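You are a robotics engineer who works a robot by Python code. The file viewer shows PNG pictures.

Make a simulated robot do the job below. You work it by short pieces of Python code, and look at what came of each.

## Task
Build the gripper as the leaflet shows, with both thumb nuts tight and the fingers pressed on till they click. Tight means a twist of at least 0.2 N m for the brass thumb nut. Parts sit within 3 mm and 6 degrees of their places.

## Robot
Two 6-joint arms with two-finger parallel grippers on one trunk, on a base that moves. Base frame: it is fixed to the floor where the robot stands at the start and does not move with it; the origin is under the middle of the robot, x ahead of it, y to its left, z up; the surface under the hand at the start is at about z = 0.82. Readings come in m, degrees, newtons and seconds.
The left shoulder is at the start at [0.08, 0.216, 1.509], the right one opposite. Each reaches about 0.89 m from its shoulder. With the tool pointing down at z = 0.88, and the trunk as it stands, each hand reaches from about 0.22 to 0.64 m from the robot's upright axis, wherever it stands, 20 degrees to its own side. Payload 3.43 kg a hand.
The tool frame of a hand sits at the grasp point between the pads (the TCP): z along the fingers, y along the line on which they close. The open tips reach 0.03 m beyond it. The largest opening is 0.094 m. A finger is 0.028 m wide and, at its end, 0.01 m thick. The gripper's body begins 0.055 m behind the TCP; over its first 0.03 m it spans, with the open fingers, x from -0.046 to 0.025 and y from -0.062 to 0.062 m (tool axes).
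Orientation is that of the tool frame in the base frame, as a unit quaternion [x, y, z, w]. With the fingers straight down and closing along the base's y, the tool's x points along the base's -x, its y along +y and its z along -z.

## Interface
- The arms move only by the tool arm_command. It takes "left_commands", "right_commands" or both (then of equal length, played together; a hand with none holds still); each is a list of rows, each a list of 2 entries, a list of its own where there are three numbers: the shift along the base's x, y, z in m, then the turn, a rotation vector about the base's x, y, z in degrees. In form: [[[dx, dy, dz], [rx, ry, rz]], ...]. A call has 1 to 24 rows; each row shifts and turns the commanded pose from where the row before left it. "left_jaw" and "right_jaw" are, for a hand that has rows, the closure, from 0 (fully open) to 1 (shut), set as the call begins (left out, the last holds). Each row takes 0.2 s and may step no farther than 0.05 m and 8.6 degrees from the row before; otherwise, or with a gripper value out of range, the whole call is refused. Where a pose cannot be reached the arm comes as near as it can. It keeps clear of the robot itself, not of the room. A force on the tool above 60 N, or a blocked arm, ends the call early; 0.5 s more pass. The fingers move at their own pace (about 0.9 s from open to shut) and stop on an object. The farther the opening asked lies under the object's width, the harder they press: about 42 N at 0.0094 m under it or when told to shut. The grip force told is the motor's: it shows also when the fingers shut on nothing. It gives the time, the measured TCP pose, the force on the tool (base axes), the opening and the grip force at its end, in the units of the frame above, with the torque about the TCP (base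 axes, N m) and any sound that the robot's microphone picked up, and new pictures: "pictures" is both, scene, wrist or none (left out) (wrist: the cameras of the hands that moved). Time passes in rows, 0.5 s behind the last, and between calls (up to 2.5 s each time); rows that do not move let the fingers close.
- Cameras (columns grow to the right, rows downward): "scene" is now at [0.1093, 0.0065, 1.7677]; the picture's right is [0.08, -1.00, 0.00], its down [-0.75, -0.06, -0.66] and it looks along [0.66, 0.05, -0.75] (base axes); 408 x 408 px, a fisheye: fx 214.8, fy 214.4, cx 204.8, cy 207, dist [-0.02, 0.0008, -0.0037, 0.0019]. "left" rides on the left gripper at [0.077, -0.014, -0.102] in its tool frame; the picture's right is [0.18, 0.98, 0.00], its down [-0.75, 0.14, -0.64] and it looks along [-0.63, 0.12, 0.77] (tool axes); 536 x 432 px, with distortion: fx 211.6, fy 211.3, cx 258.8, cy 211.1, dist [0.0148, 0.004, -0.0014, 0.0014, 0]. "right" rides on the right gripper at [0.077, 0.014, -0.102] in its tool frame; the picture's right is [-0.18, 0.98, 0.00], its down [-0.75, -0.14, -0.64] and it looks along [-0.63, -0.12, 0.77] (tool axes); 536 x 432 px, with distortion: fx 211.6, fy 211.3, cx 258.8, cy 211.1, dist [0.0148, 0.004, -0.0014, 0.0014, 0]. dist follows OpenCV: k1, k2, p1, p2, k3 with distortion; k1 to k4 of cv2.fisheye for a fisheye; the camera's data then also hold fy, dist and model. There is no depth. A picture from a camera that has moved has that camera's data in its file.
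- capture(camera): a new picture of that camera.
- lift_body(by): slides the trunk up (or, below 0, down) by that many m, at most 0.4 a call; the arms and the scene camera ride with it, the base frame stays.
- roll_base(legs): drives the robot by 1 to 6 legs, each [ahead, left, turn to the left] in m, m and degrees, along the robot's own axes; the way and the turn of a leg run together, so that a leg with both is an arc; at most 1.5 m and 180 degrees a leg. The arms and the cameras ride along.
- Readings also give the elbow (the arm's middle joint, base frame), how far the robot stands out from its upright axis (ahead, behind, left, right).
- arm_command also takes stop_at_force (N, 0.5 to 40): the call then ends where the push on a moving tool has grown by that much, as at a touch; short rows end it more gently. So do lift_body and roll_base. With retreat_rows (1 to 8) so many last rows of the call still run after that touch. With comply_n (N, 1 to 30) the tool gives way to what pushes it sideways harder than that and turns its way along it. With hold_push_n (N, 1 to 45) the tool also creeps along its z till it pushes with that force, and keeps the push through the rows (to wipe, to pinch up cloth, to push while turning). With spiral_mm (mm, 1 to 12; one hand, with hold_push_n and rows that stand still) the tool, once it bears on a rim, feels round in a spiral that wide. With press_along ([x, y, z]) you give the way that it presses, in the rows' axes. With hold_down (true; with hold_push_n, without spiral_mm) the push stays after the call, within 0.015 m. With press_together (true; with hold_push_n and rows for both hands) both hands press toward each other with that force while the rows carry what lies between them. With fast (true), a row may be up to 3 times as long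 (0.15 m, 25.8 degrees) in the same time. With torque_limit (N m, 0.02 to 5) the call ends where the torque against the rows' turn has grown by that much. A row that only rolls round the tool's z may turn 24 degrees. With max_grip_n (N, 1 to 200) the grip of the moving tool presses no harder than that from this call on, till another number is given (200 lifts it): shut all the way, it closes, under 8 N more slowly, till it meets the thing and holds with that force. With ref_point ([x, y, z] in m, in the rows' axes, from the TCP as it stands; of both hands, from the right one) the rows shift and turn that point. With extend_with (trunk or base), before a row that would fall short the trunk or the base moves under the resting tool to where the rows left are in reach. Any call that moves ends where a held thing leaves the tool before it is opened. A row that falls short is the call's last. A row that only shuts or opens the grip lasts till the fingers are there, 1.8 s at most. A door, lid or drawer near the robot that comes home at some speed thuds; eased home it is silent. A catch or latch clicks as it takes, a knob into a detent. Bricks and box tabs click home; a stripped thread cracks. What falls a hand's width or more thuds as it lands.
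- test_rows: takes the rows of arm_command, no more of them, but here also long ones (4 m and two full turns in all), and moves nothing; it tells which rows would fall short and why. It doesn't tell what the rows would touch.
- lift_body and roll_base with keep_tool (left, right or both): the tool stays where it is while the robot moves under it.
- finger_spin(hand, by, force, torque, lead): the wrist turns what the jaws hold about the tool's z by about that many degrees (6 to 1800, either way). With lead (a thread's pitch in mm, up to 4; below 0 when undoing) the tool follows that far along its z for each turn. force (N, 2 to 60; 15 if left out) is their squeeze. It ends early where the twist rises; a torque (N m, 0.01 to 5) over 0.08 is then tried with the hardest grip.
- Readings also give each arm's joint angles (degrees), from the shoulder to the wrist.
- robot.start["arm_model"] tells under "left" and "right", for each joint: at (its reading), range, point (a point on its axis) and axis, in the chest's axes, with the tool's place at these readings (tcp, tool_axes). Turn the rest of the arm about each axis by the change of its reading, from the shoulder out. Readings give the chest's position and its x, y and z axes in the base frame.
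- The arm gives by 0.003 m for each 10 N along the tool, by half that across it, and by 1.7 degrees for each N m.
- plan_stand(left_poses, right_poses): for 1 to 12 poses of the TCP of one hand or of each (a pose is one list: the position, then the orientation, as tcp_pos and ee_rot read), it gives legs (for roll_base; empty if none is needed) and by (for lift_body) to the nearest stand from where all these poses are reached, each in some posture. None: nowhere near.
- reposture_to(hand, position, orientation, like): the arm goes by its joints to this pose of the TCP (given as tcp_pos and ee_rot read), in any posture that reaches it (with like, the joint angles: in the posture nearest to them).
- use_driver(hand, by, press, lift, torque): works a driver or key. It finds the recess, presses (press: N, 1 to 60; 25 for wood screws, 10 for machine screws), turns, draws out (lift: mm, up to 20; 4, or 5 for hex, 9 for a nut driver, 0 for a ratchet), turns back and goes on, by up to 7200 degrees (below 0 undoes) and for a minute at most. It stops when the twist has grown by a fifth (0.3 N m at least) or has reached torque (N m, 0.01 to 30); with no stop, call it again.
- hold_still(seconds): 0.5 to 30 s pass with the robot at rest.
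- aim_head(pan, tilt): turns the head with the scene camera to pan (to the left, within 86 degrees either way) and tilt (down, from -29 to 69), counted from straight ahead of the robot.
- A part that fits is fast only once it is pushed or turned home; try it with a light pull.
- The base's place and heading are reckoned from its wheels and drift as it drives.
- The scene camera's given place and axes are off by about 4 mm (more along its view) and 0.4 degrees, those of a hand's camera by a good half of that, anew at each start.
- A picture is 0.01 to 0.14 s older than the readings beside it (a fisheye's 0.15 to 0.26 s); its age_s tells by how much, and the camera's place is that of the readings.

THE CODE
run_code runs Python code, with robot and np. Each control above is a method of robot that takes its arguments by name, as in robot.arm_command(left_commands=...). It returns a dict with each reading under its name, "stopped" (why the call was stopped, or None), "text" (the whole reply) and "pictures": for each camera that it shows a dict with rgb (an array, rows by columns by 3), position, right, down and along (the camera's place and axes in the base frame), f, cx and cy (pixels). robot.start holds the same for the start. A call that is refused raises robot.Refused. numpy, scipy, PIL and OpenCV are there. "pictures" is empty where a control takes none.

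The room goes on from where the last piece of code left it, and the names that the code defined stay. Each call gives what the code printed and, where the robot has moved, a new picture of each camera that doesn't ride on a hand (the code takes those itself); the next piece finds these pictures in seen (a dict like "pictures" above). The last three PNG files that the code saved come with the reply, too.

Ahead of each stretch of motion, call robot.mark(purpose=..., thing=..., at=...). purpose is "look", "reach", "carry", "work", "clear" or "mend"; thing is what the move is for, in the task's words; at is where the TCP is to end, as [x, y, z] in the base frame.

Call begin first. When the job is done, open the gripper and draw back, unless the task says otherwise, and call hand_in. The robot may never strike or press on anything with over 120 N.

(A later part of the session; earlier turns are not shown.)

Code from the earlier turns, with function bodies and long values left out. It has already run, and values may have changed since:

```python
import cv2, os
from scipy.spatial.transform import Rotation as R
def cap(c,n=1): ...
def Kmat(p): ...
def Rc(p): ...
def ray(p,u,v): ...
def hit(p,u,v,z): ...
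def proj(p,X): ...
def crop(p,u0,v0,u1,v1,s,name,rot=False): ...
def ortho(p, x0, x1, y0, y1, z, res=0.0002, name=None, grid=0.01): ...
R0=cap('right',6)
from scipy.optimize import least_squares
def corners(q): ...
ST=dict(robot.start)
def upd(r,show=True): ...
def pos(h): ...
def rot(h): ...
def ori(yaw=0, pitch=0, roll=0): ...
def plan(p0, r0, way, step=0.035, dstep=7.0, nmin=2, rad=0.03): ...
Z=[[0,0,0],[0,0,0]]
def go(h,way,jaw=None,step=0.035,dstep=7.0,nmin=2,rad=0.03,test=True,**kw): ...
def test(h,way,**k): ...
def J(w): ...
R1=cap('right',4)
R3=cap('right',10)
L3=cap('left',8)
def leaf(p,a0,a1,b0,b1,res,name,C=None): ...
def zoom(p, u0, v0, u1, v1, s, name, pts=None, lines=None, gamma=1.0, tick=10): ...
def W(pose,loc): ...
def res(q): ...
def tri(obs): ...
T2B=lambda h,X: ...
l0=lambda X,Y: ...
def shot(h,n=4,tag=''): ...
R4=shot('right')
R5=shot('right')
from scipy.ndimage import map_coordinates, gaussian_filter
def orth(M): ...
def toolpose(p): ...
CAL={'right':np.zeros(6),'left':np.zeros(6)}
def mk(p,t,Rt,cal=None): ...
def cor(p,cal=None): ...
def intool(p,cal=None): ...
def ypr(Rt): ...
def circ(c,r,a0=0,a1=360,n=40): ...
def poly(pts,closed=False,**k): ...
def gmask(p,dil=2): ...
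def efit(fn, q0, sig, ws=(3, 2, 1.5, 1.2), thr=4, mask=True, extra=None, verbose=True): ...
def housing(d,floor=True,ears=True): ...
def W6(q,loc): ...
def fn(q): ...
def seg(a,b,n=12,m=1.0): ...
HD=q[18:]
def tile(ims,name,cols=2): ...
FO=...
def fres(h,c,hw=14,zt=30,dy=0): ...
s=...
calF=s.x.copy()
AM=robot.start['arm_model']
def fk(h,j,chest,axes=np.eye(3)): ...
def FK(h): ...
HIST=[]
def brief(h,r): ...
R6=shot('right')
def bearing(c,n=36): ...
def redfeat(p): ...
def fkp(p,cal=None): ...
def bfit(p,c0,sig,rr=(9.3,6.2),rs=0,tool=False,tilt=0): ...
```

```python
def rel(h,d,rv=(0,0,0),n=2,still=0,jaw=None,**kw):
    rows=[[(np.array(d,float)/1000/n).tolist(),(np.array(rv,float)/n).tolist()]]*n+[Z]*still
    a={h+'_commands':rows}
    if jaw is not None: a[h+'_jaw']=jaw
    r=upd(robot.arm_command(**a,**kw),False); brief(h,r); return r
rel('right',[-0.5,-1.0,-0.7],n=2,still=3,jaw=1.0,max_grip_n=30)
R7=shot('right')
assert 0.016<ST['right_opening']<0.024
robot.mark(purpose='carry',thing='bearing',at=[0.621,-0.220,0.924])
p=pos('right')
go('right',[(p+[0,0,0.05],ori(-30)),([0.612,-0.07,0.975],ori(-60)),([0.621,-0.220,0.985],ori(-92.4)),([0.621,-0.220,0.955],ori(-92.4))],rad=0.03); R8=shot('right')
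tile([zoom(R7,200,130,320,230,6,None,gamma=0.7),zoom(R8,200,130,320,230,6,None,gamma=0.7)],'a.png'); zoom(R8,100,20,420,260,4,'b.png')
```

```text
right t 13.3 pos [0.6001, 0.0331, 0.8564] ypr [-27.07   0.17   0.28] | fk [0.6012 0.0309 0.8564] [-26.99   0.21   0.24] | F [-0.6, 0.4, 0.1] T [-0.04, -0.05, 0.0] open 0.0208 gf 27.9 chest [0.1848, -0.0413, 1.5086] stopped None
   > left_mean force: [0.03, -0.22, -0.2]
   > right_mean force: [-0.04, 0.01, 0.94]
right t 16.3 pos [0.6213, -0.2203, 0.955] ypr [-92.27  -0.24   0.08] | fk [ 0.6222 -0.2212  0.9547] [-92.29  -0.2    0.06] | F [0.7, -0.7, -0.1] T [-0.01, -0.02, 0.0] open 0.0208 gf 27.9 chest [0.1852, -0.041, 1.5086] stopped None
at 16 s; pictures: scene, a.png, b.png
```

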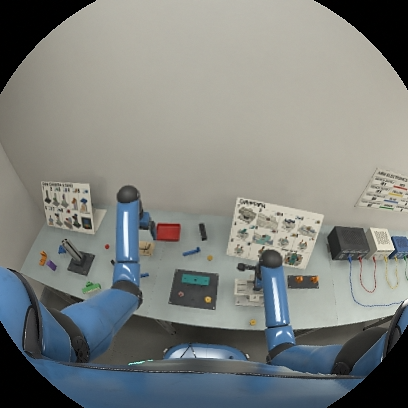

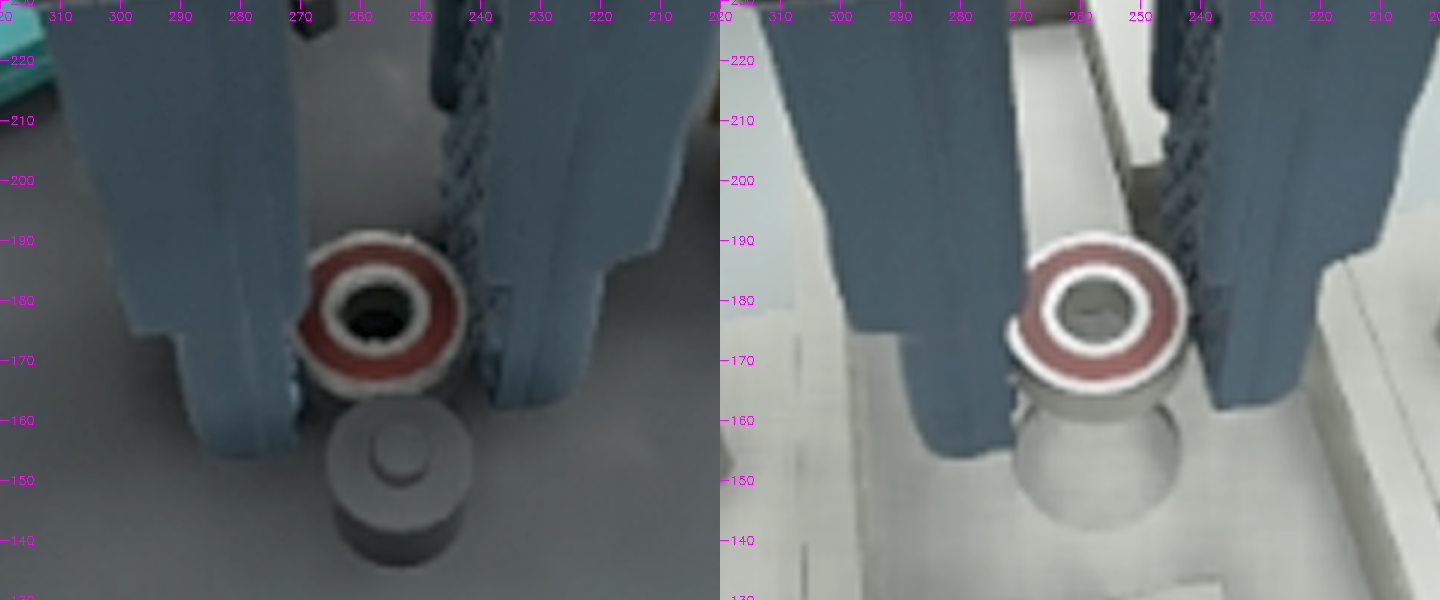

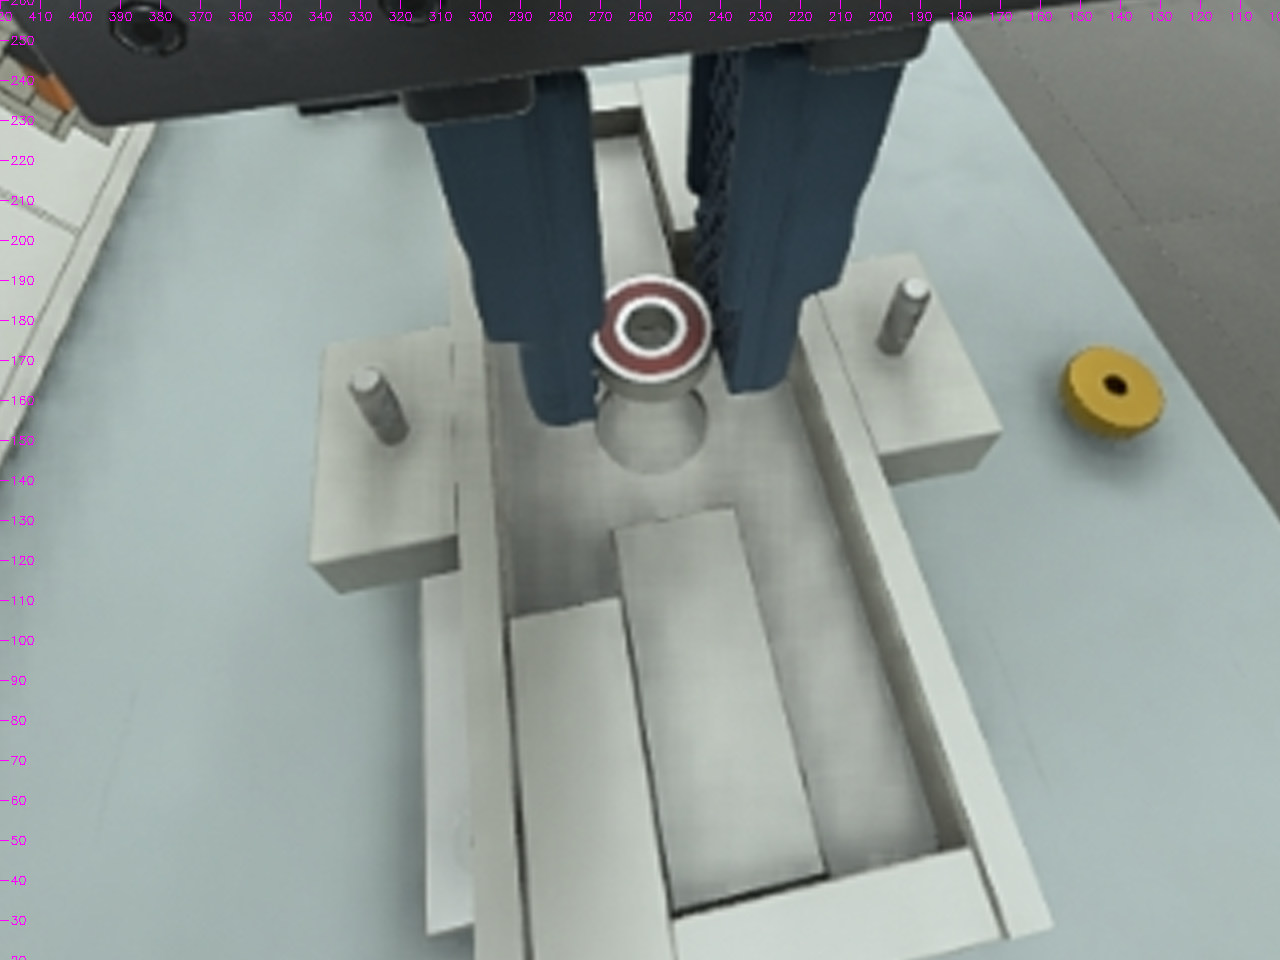

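```python
HP=np.array([621.5,-220,907.5,-2.42,0,0])
def boxmask(p,*bs):
    p=dict(p); m=np.zeros(p['rgb'].shape[:2],bool)
    for u0,v0,u1,v1 in bs: m[v0:v1,u0:u1]=True
    p['mask']=m|p.get('mask',False); return p
def satmask(p,t=0.3,d=2):
    p=dict(p); a=gaussian_filter(p['rgb'].astype(float),(0.7,0.7,0)); m=((a.max(2)-a.min(2))/(a.max(2)+5)>t)
    p['mask']=(cv2.dilate(m.astype(np.uint8),np.ones((2*d+1,2*d+1)))>0)|p.get('mask',False); return p
def hfit(p,tilt=0.3,ws=(4,3,2,1.5,1.2),**k):
    cs=housing(HD,**k); p=satmask(p)
    return efit(lambda q:[(p,[W6(q,c) for c in cs])],HP,[4,4,4,1,tilt,tilt],ws=ws)
p8=cor(R8); h8=hfit(boxmask(p8,(240,158,275,195))); print(h8,efit.sd,p8['t'])
p4=cor(R4); h4=hfit(p4); print(h4)
print('fk',hfit(boxmask(fkp(R8),(240,158,275,195))),hfit(fkp(R4)))
pm=boxmask(p8,(266,170,290,200))
b=bfit(pm,hit(p8,257.5,178.3,p8['t'][2]-0.0265)*1000,(3,3,3),rr=(9.32,6.14)); print(b,p8['Rt'].T@(b[:3]/1000-p8['t']))
b=bfit(pm,hit(p8,257.5,178.3,p8['t'][2]-0.0265)*1000,(3,3,0),rr=(9.32,6.14),rs=1); print(b,p8['Rt'].T@(b[:3]/1000-p8['t']))
studs=lambda q:[W6(q,circ((s*HD[11],0,z),3)) for s in(1,-1) for z in (0,HD[12])]
zoom(p8,160,90,350,220,7,'a.png',lines=[W6(h8,c) for c in housing(HD)]+studs(h8)+[circ(b[:3],11)/1000,circ(b[:3]-[0,0,7],11)/1000])
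```

```text
n 216 of 352 med|e| 0.2
[ 620.3737 -220.3111  907.3846   -2.1957    0.4449   -0.2049] [0.0448 0.0322 0.0941 0.0464 0.1279 0.0983] [ 0.6206 -0.2215  0.9542]
   n 339 of 352 med|e| 0.1
[ 621.5939 -219.6706  907.736    -2.3777    0.2131   -0.5459]
   n 216 of 352 med|e| 0.2
   n 340 of 352 med|e| 0.1
fk [ 622.1527 -219.6935  907.9103   -2.1953    0.3783   -0.0128] [ 622.4127 -221.4903  908.0749   -2.3185    0.2504   -0.529 ]
   n 63 of 80 med|e| 0.02
[ 620.4393 -221.3686  927.7781    9.32      6.14      0.        0.    ] [ 0.0002 -0.0002  0.0265]
   n 63 of 80 med|e| 0.03
[ 620.4403 -221.3818  927.7491    9.2961    6.1684    0.        0.    ] [ 0.0002 -0.0002  0.0265]
at 16 s; pictures: a.png
```

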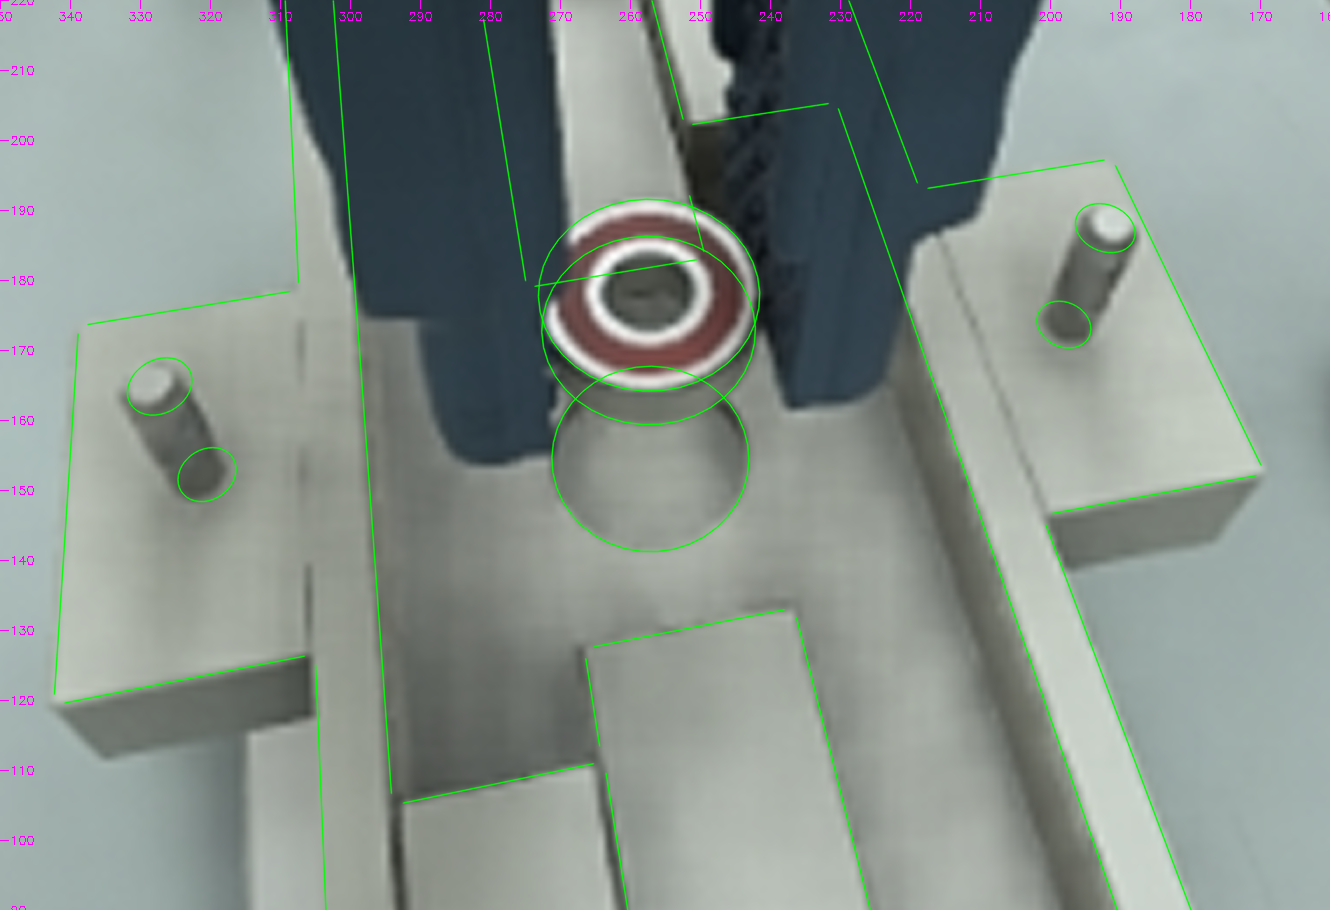

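```python
HD=HD/1.0045; HD[11]=48; HD[12]=20; HP=np.array([621,-220,908.1,-2.3,0,0])
def gorel(h,d,dyaw=0,**k): return go(h,[(pos(h)+np.array(d)/1000,R.from_euler('z',dyaw,degrees=True)*rot(h))],**k)
gorel('right',[-0.15,1.3,-25],step=0.008); R9=shot('right')
p=cor(R9); h=hfit(boxmask(p,(240,155,275,195))); b=bfit(boxmask(p,(266,170,290,200)),hit(p,257.5,178.3,p['t'][2]-0.0265)*1000,(3,3,0),rr=(9.32,6.14),rs=1)
print(h,b,W6(h,(0,0,-HD[4]))*1000-b[:3]+[0,0,7])
zoom(p,180,100,340,220,7,'a.png',lines=[W6(h,c) for c in housing(HD)])
```

```text
right t 17.6 pos [0.6208, -0.2189, 0.9294] ypr [-92.11  -0.24   0.08] | fk [ 0.6221 -0.22    0.9296] [-92.2   -0.21   0.06] | F [-0.3, 0.1, 0.5] T [0.03, 0.03, -0.03] open 0.0208 gf 27.8 chest [0.1851, -0.0412, 1.5086] stopped None
   n 194 of 352 med|e| 0.21
   n 63 of 80 med|e| 0.08
[ 620.7726 -220.1919  908.992    -2.211     0.4005   -0.1269] [ 620.1082 -220.6822  903.2905    9.2977    6.1594    0.        0.    ] [[ 0.56    0.4616 -2.0566]]
at 18 s; pictures: scene, a.png
```

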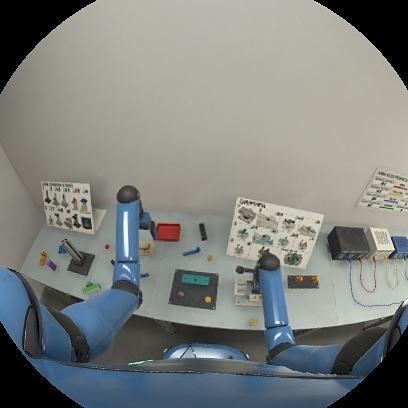

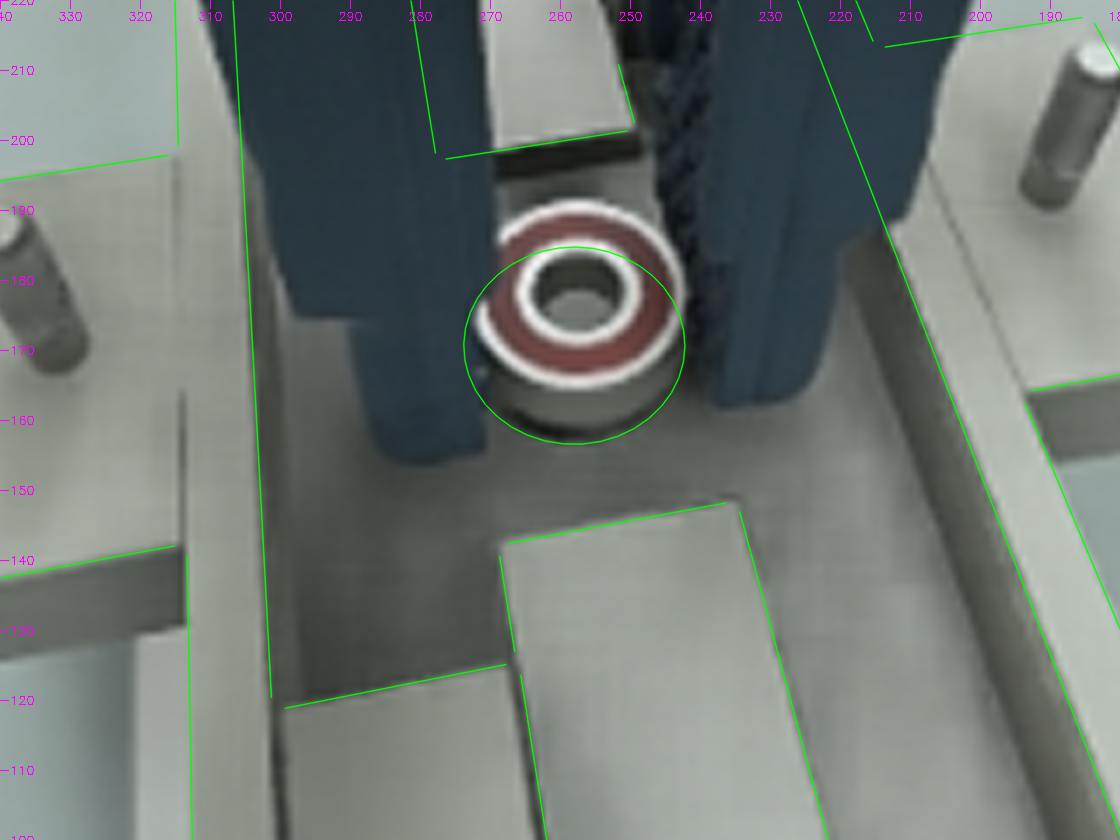

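```python
def rows(h,L,jaw=None,**kw):
    rr=[[(np.array(x[:3],float)/1000).tolist(),[0,0,float(x[3])] if len(x)>3 else [0,0,0]] for x in L]
    a={h+'_commands':rr}
    if jaw is not None: a[h+'_jaw']=jaw
    r=upd(robot.arm_command(**a,**kw),False); brief(h,r); return r
robot.mark(purpose='work',thing='bearing',at=[0.621,-0.220,0.924])
rows('right',[[0.5,0.4,-0.5]]+[[0,0,-0.7]]*11,stop_at_force=5)
R10=shot('right')
p=cor(R10); h=hfit(boxmask(p,(240,155,275,195))); b=bfit(boxmask(p,(266,170,290,200)),hit(p,257.5,178.3,p['t'][2]-0.0265)*1000,(3,3,3),rr=(9.30,6.16),tilt=5)
print(h,b,W6(h,(0,0,-HD[4]))*1000-b[:3]+[0,0,7],p['t'])
zoom(p,180,100,340,220,7,'a.png',lines=[W6(h,c) for c in housing(HD)])
```

```text
right t 20.3 pos [0.6225, -0.2193, 0.926] ypr [-92.11  -0.24   0.08] | fk [ 0.6237 -0.2193  0.926 ] [-92.31  -0.21   0.07] | F [0.0, 0.0, 1.0] T [-0.01, 0.03, 0.0] open 0.0208 gf 28.5 chest [0.1849, -0.0413, 1.5086] stopped stopped in row 11 (right hand): the force on the tool changed by as much as was asked; the commanded pose now lies on the row's line, as far along as the tool got
   > stopped in row 11 (right hand): the force on the tool changed by as much as was asked; the commanded pose now lies on the row's line, as far along as the tool got
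   n 198 of 352 med|e| 0.2
   n 63 of 80 med|e| 0.01
[ 619.9825 -219.8173  908.5788   -2.2579    0.6153    0.0108] [ 620.6613 -218.5     899.8058    9.3       6.16      0.3567    1.5155] [[-0.8371 -1.3084  1.0153]] [ 0.6207 -0.2193  0.9253]
at 20 s; pictures: scene, a.png
```

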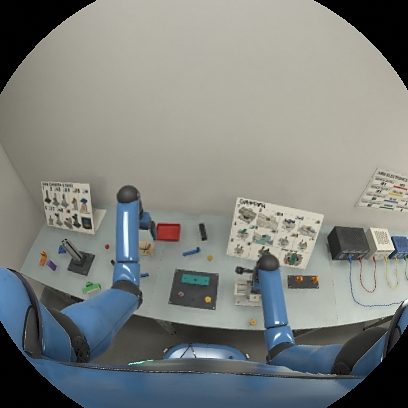

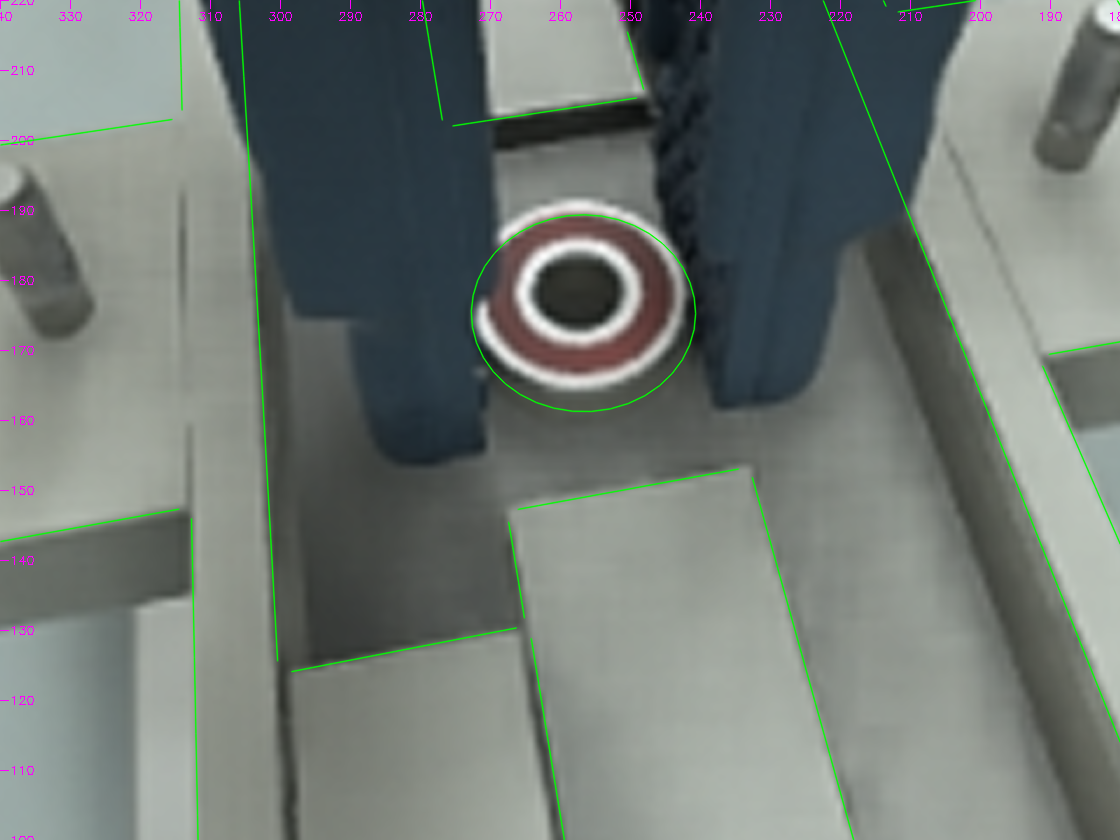

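```python
rows('right',[[-0.27,-0.33,0]]*3+[[0,0,0]]*4,hold_push_n=5)
def chk1():
    p=cor(shot('right')); h=hfit(boxmask(p,(240,155,275,195))); b=bfit(boxmask(p,(266,170,290,200)),hit(p,257.5,178.3,p['t'][2]-0.0265)*1000,(3,3,3),rr=(9.30,6.16),tilt=5)
    print(h,b,W6(h,(0,0,-HD[4]))*1000-b[:3]+[0,0,7],p['t'],'tcp-housing',p['t']*1000-h[:3])
    zoom(p,180,100,340,220,7,'a.png',lines=[W6(h,c) for c in housing(HD)],gamma=0.7)
chk1()
```

```text
right t 21.9 pos [0.6224, -0.2194, 0.926] ypr [-92.27  -0.33   0.16] | fk [ 0.6213 -0.2183  0.9248] [-92.3   -0.28   0.07] | F [0.1, 2.0, 5.3] T [0.01, 0.06, -0.02] open 0.0208 gf 28.1 chest [0.1831, -0.0397, 1.5079] stopped None
   > left_mean force: [0.01, 0.04, -0.31]
   > right_mean force: [0.99, 2.48, 4.84]
   n 202 of 352 med|e| 0.22
   n 63 of 80 med|e| 0.01
[ 619.9044 -219.7832  908.6021   -2.2653    0.5941   -0.0053] [ 620.5612 -218.5873  899.7192    9.3       6.16      0.2276    1.4604] [[-0.8097 -1.1913  1.1252]] [ 0.6206 -0.2194  0.9253] tcp-housing [ 0.6802  0.3923 16.7257]
at 22 s; pictures: scene, a.png
```

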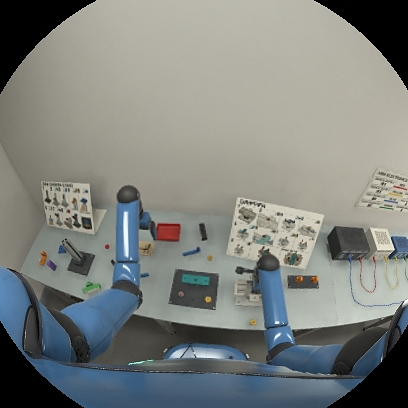

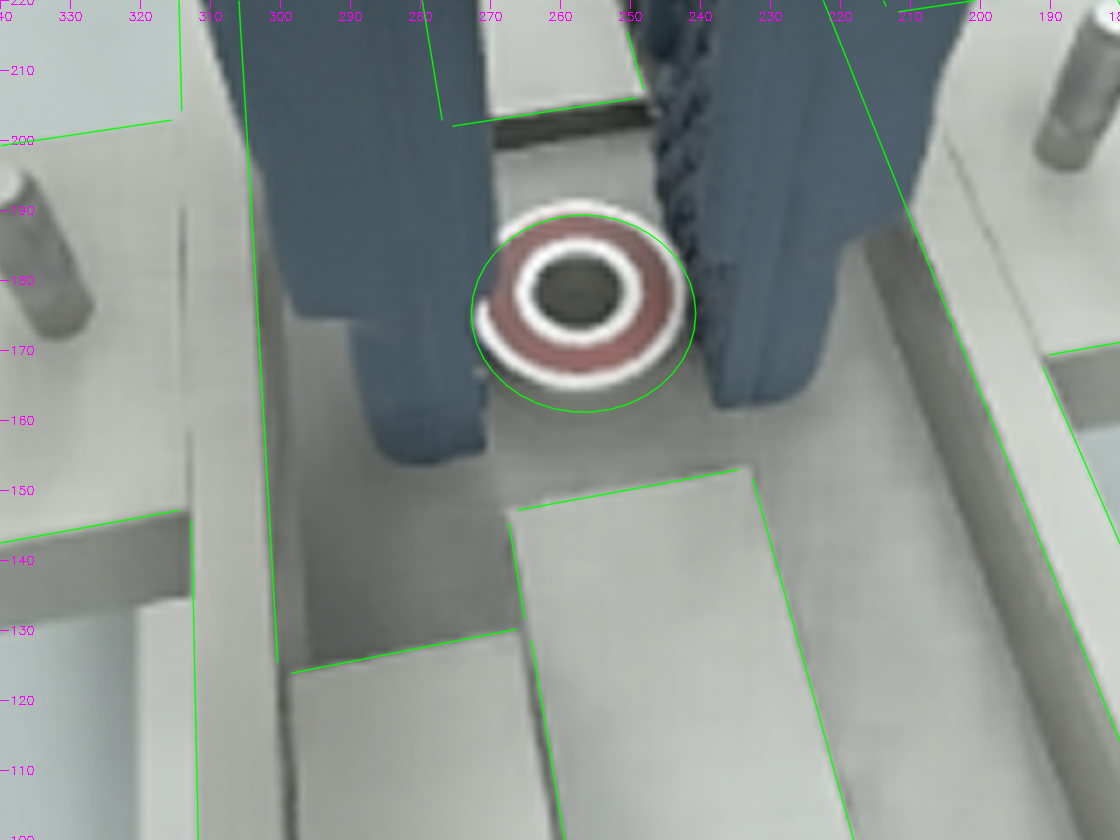

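```python
p=shot('right',12)
def stretch(im,lo=1,hi=85):
    a,b=np.percentile(im,[lo,hi]); return np.clip((im.astype(float)-a)/(b-a)*255,0,255).astype(np.uint8)
h4=hfit(p4)
tile([stretch(zoom(R9,232,148,282,198,12,None)),stretch(zoom(p,232,148,282,198,12,None)),zoom(R8,232,148,282,198,12,None),zoom(p4,135,90,185,140,12,None,lines=[W6(h4,circ((0,0,-HD[4]-3),HD[13]))])],'a.png')
for q in (R8,R9,p): print(q['rgb'][154:168,255:260].mean((1,2)).round())
```

```text
n 339 of 352 med|e| 0.1
[157. 154. 152. 153. 152. 143. 113. 108. 108. 108. 111. 197. 206. 105.]
[ 93.  93.  94.  67.  43.  62.  90.  94.  92.  92. 102. 192. 201. 102.]
[102.  98.  93.  91.  91.  85.  79.  82.  82.  84. 104. 194. 207. 106.]
at 22 s; pictures: a.png
```

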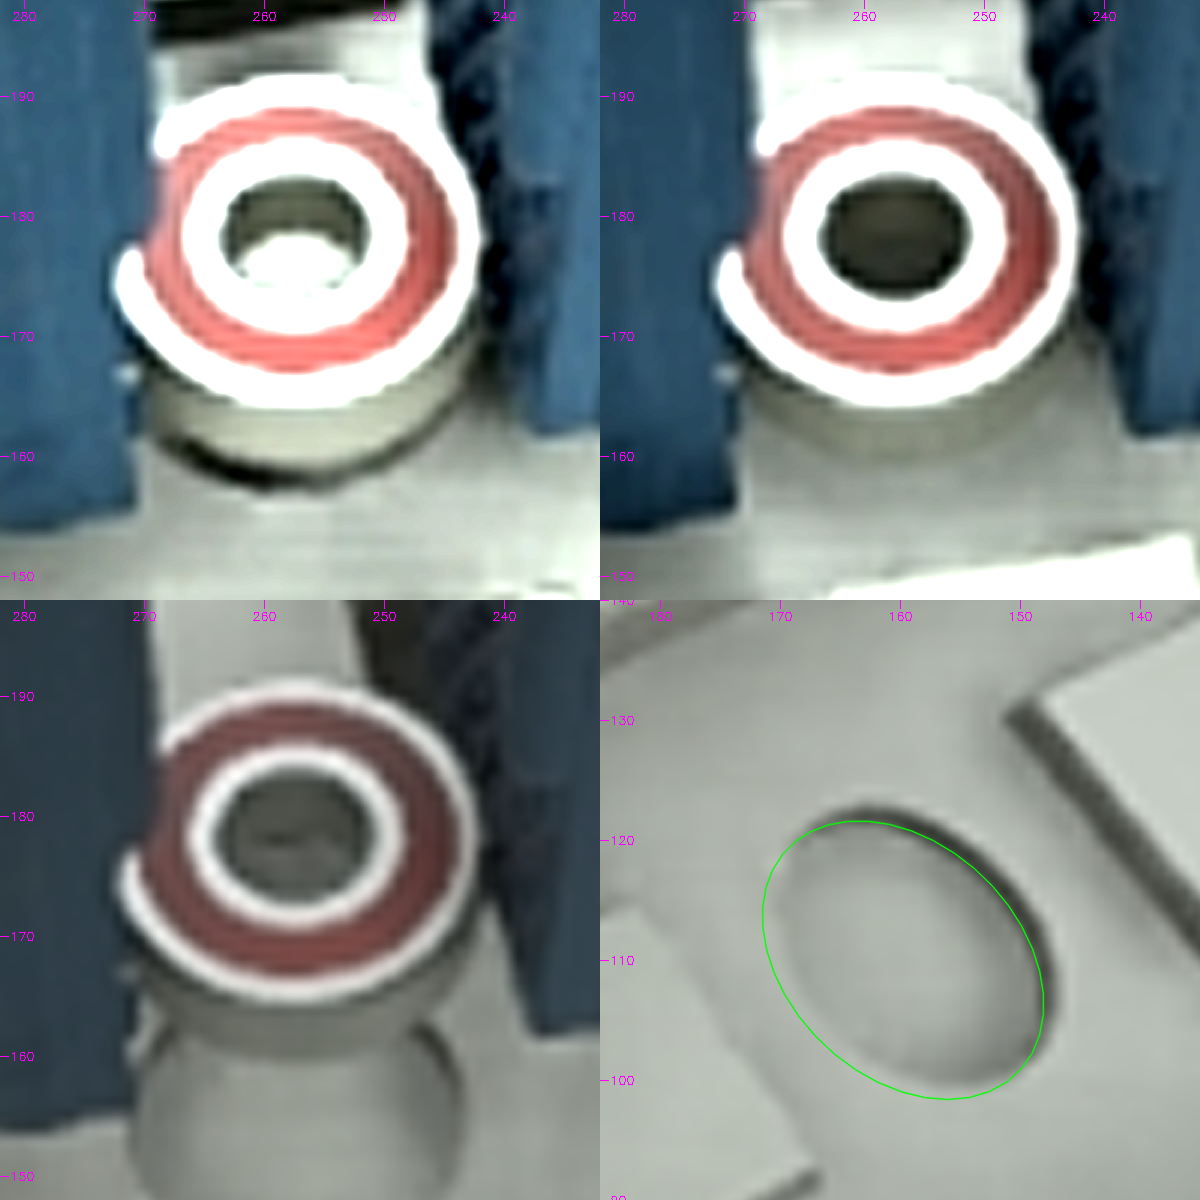

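```python
rows('right',[[-0.03,-0.3,0]]*5+[[0,0,0]]*4,hold_push_n=2.5)
def chk1():
    p=cor(shot('right',8)); h=hfit(boxmask(p,(240,155,275,195))); b=bfit(boxmask(p,(266,170,290,200)),hit(p,257.5,178.3,p['t'][2]-0.0245)*1000,(3,3,3),rr=(9.2,6.09),tilt=5)
    print(h,b,W6(h,(0,0,-HD[4]))*1000-b[:3]+[0,0,7],p['t'],'tcp-housing',p['t']*1000-h[:3]); print(p['rgb'][154:168,255:260].mean((1,2)).round())
    zoom(p,180,100,340,220,7,'a.png',gamma=0.7)
chk1()
```

```text
right t 24.0 pos [0.6201, -0.221, 0.926] ypr [-92.11  -0.08   0.08] | fk [ 0.6198 -0.2207  0.9259] [-92.21  -0.11   0.08] | F [-1.5, -0.7, 2.1] T [-0.03, 0.06, -0.01] open 0.0208 gf 28.2 chest [0.1821, -0.0403, 1.5087] stopped None
   > left_mean force: [-0.06, 0.02, 0.15]
   > right_mean force: [-0.09, 0.03, 2.21]
   n 198 of 352 med|e| 0.18
   n 63 of 80 med|e| 0.01
[ 620.8826 -219.0136  908.045    -2.1868    0.53     -0.1465] [ 620.7277 -219.5982  900.7545    9.2       6.09      0.1676    1.2988] [[ 0.017   0.5521 -0.4673]] [ 0.6205 -0.2211  0.9249] tcp-housing [-0.3713 -2.1241 16.8529]
[114. 109. 111. 112.  61.  56.  72.  78.  77.  80. 105. 198. 212. 109.]
at 24 s; pictures: scene, a.png
```

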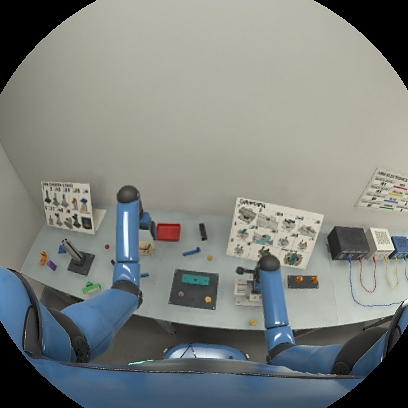

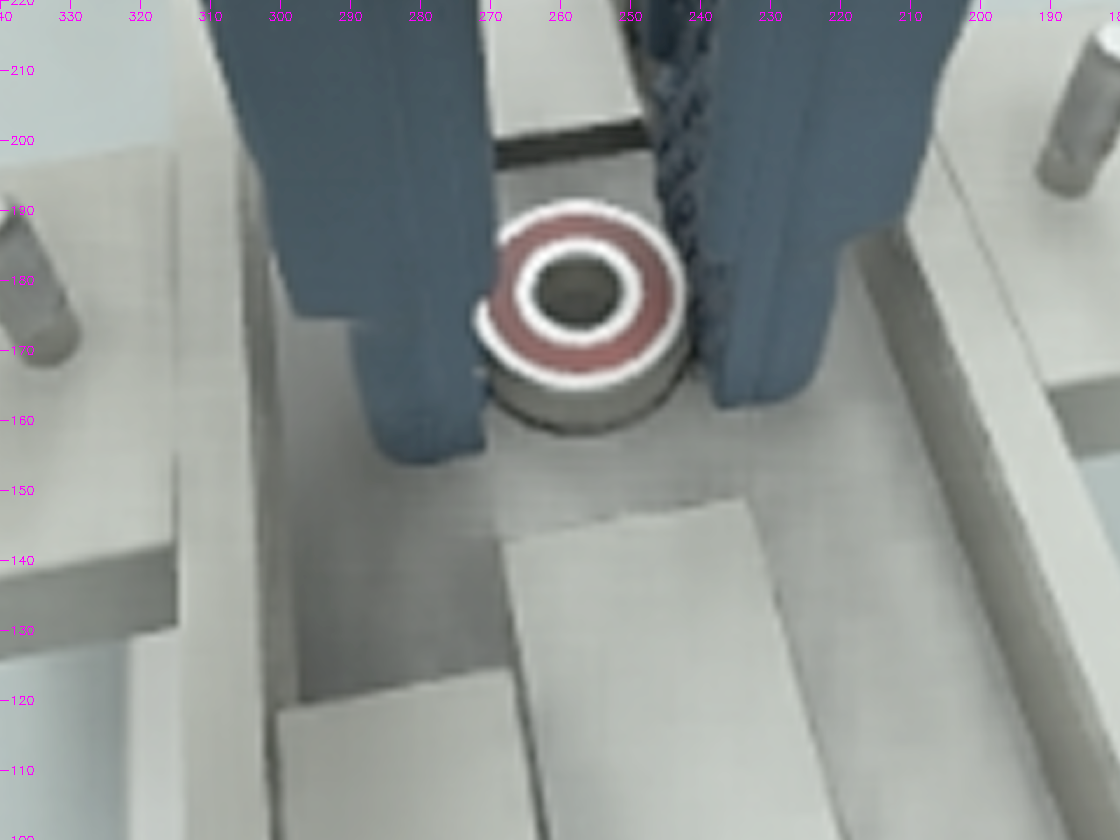

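```python
rows('right',[[0,0.25,0.3],[0,0.25,0.3],[0,0,0]]+[[0,0,-0.7]]*7+[[0,0,0]]*3)
chk1()
```

```text
right t 26.7 pos [0.6201, -0.221, 0.926] ypr [-92.27   0.08   0.08] | fk [ 0.6216 -0.2212  0.9255] [-92.22   0.03  -0.03] | F [-2.4, -0.9, 12.9] T [-0.09, 0.18, 0.03] open 0.0208 gf 28.2 chest [0.1827, -0.0404, 1.5087] stopped None
   > left_mean force: [0.0, -0.2, -0.28]
   > right_mean force: [-1.97, -0.51, 12.92]
   n 194 of 352 med|e| 0.2
   n 63 of 80 med|e| 0.02
[ 620.8241 -218.9738  908.0691   -2.2163    0.5392   -0.1669] [ 620.7267 -219.5184  900.8042    9.2       6.09      0.073     1.1673] [[-0.0431  0.5069 -0.493 ]] [ 0.6205 -0.2211  0.9249] tcp-housing [-0.3221 -2.0813 16.7938]
[109. 105. 107. 106.  62.  54.  67.  73.  72.  76. 101. 191. 204. 105.]
at 27 s; pictures: scene, a.png
```

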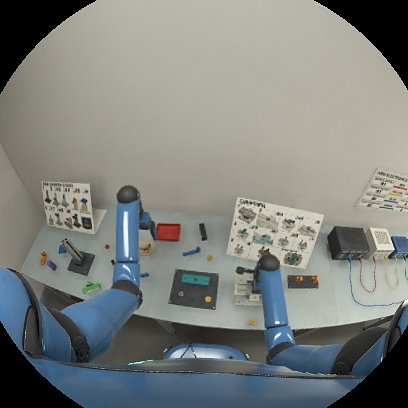

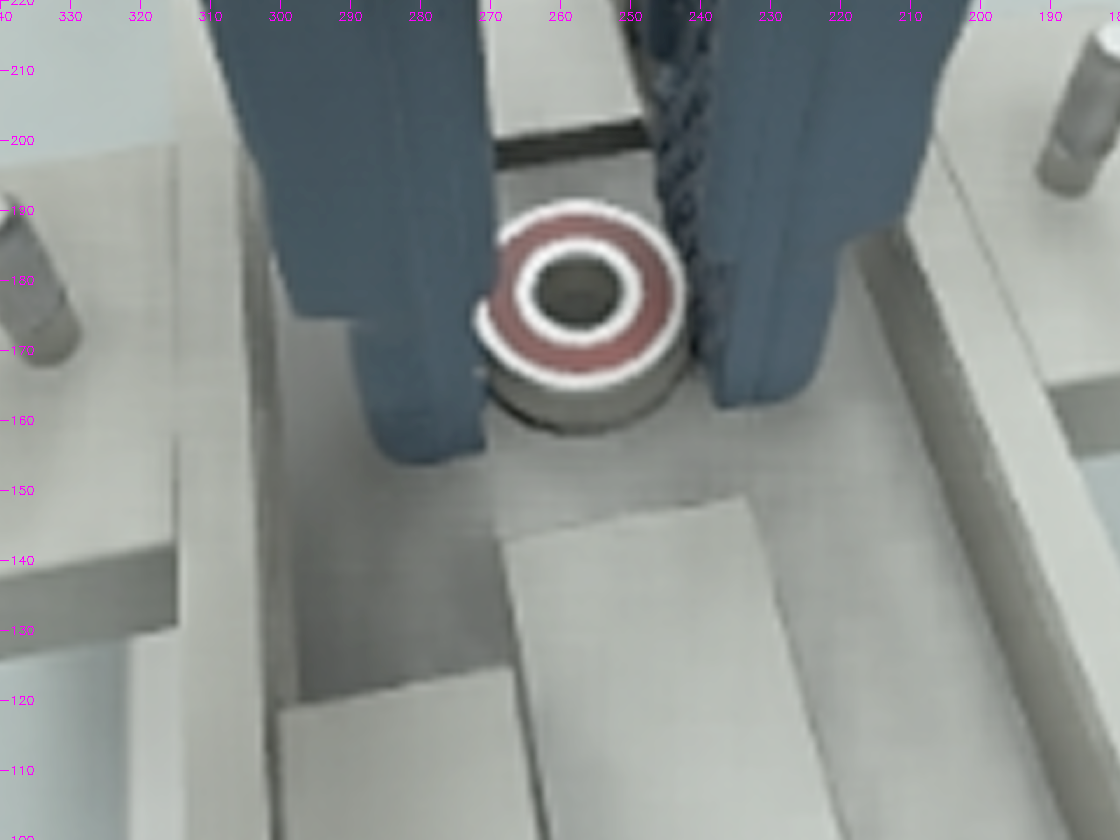

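```python
rows('right',[[0,0.05,2.0]]*2)
chk1()
```

```text
right t 27.5 pos [0.6203, -0.2206, 0.926] ypr [-92.27   0.08   0.08] | fk [ 0.621  -0.2209  0.9241] [-92.22  -0.     0.  ] | F [0.4, -2.3, 2.9] T [-0.03, 0.01, 0.02] open 0.0208 gf 28.3 chest [0.1837, -0.0408, 1.5074] stopped None
   n 201 of 352 med|e| 0.19
   n 63 of 80 med|e| 0.01
[ 620.9474 -218.7     907.6809   -2.3623    0.5534   -0.1194] [ 621.0519 -218.9205  900.3047    9.2       6.09      0.1098    1.2014] [[-0.2481  0.1956 -0.3816]] [ 0.6208 -0.2204  0.9244] tcp-housing [-0.1025 -1.738  16.7365]
[108. 105. 107. 106.  90.  47.  74.  81.  80.  83. 102. 192. 206. 106.]
at 27 s; pictures: scene, a.png
```

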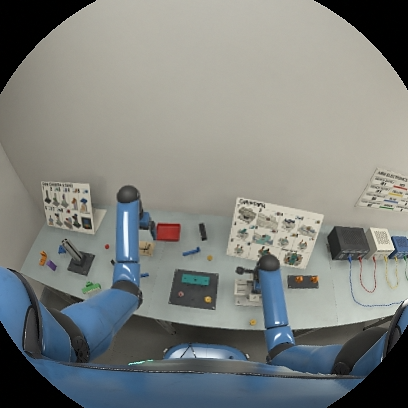

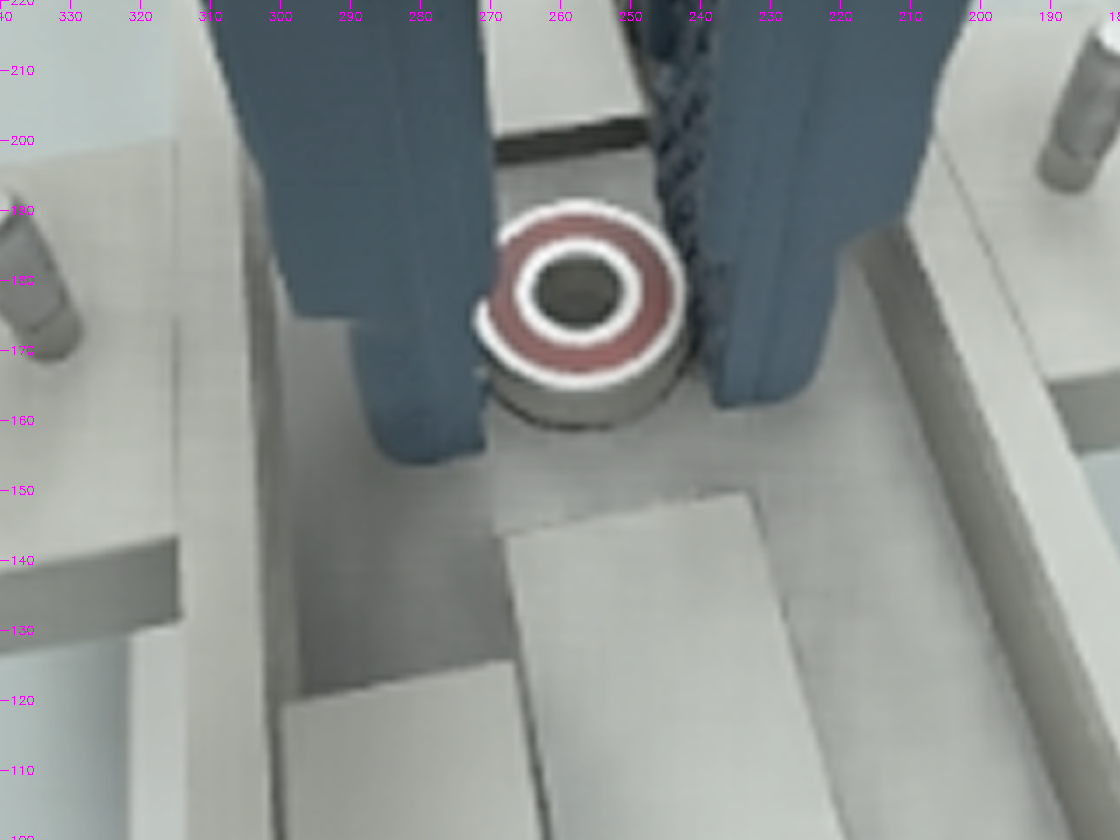

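```python
rows('right',[[0,0,0]],jaw=J(0.028))
def chk2(z):
    p=cor(shot('right',8)); h=hfit(p); b=bfit(p,W6(h,(0,0,z))[0]*1000,(3,3,3),rr=(9.2,6.09),tilt=5)
    print(h,b,'bearing in housing',b[:3]-W6(h,(0,0,z))[0]*1000+[0,0,z],'tcp-housing',p['t']*1000-h[:3])
    zoom(p,180,100,340,220,7,'a.png',gamma=0.7,lines=[circ(b[:3],9.2)/1000])
chk2(-10)
```

```text
right t 28.6 pos [0.6213, -0.2194, 0.9257] ypr [-92.11  -0.32  -0.01] | fk [ 0.6211 -0.2206  0.9242] [-92.31  -0.19  -0.03] | F [-0.4, 0.1, 0.2] T [-0.01, 0.0, 0.0] open 0.0281 gf 0.0 chest [0.1838, -0.0405, 1.5075] stopped None
   > left_mean force: [-0.41, 0.15, -0.15]
   > right_mean force: [-0.4, -0.12, 0.61]
   n 227 of 352 med|e| 0.2
   n 80 of 80 med|e| 0.09
[ 620.978  -219.8434  907.1517   -2.3191    0.6471   -0.1557] [ 621.0677 -220.351   895.1988    9.2       6.09      0.8902   -0.1798] bearing in housing [  0.2036  -0.4851 -11.9535] tcp-housing [ 0.1426 -1.5515 16.8044]
at 29 s; pictures: scene, a.png
```

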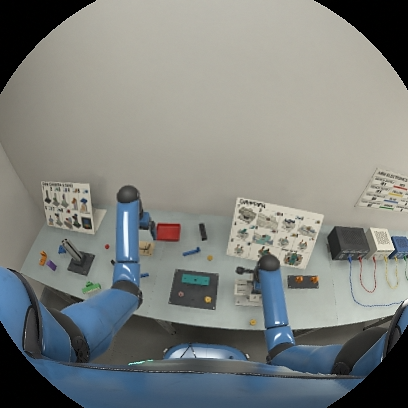

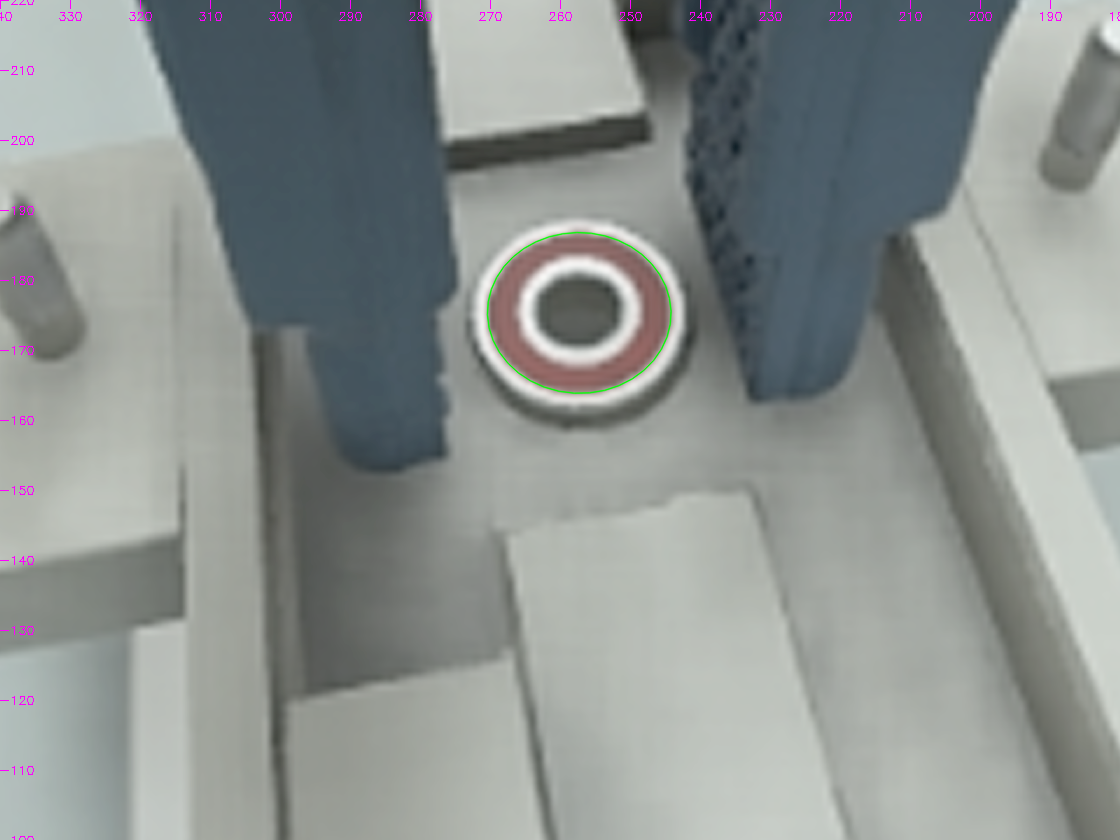

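```python
CAL['right']=np.array([-1.2,1.17,0.8,0.12,-0.03,-0.03])
L4=shot('left',10)
zoom(R4,385,90,485,170,12,'a.png',gamma=0.8)
tile([zoom(L4,270,0,370,60,12,None,gamma=0.8),zoom(L4,95,100,195,160,12,None,gamma=0.8)],'b.png',1)
print(toolpose(L4),pos('left'))
```

```text
(array([0.751 , 0.2565, 1.0852]), array([[-1.    , -0.001 ,  0.0007],
       [-0.001 ,  1.    ,  0.0016],
       [-0.0007,  0.0016, -1.    ]])) [0.749  0.2563 1.0835]
at 29 s; pictures: a.png, b.png
```

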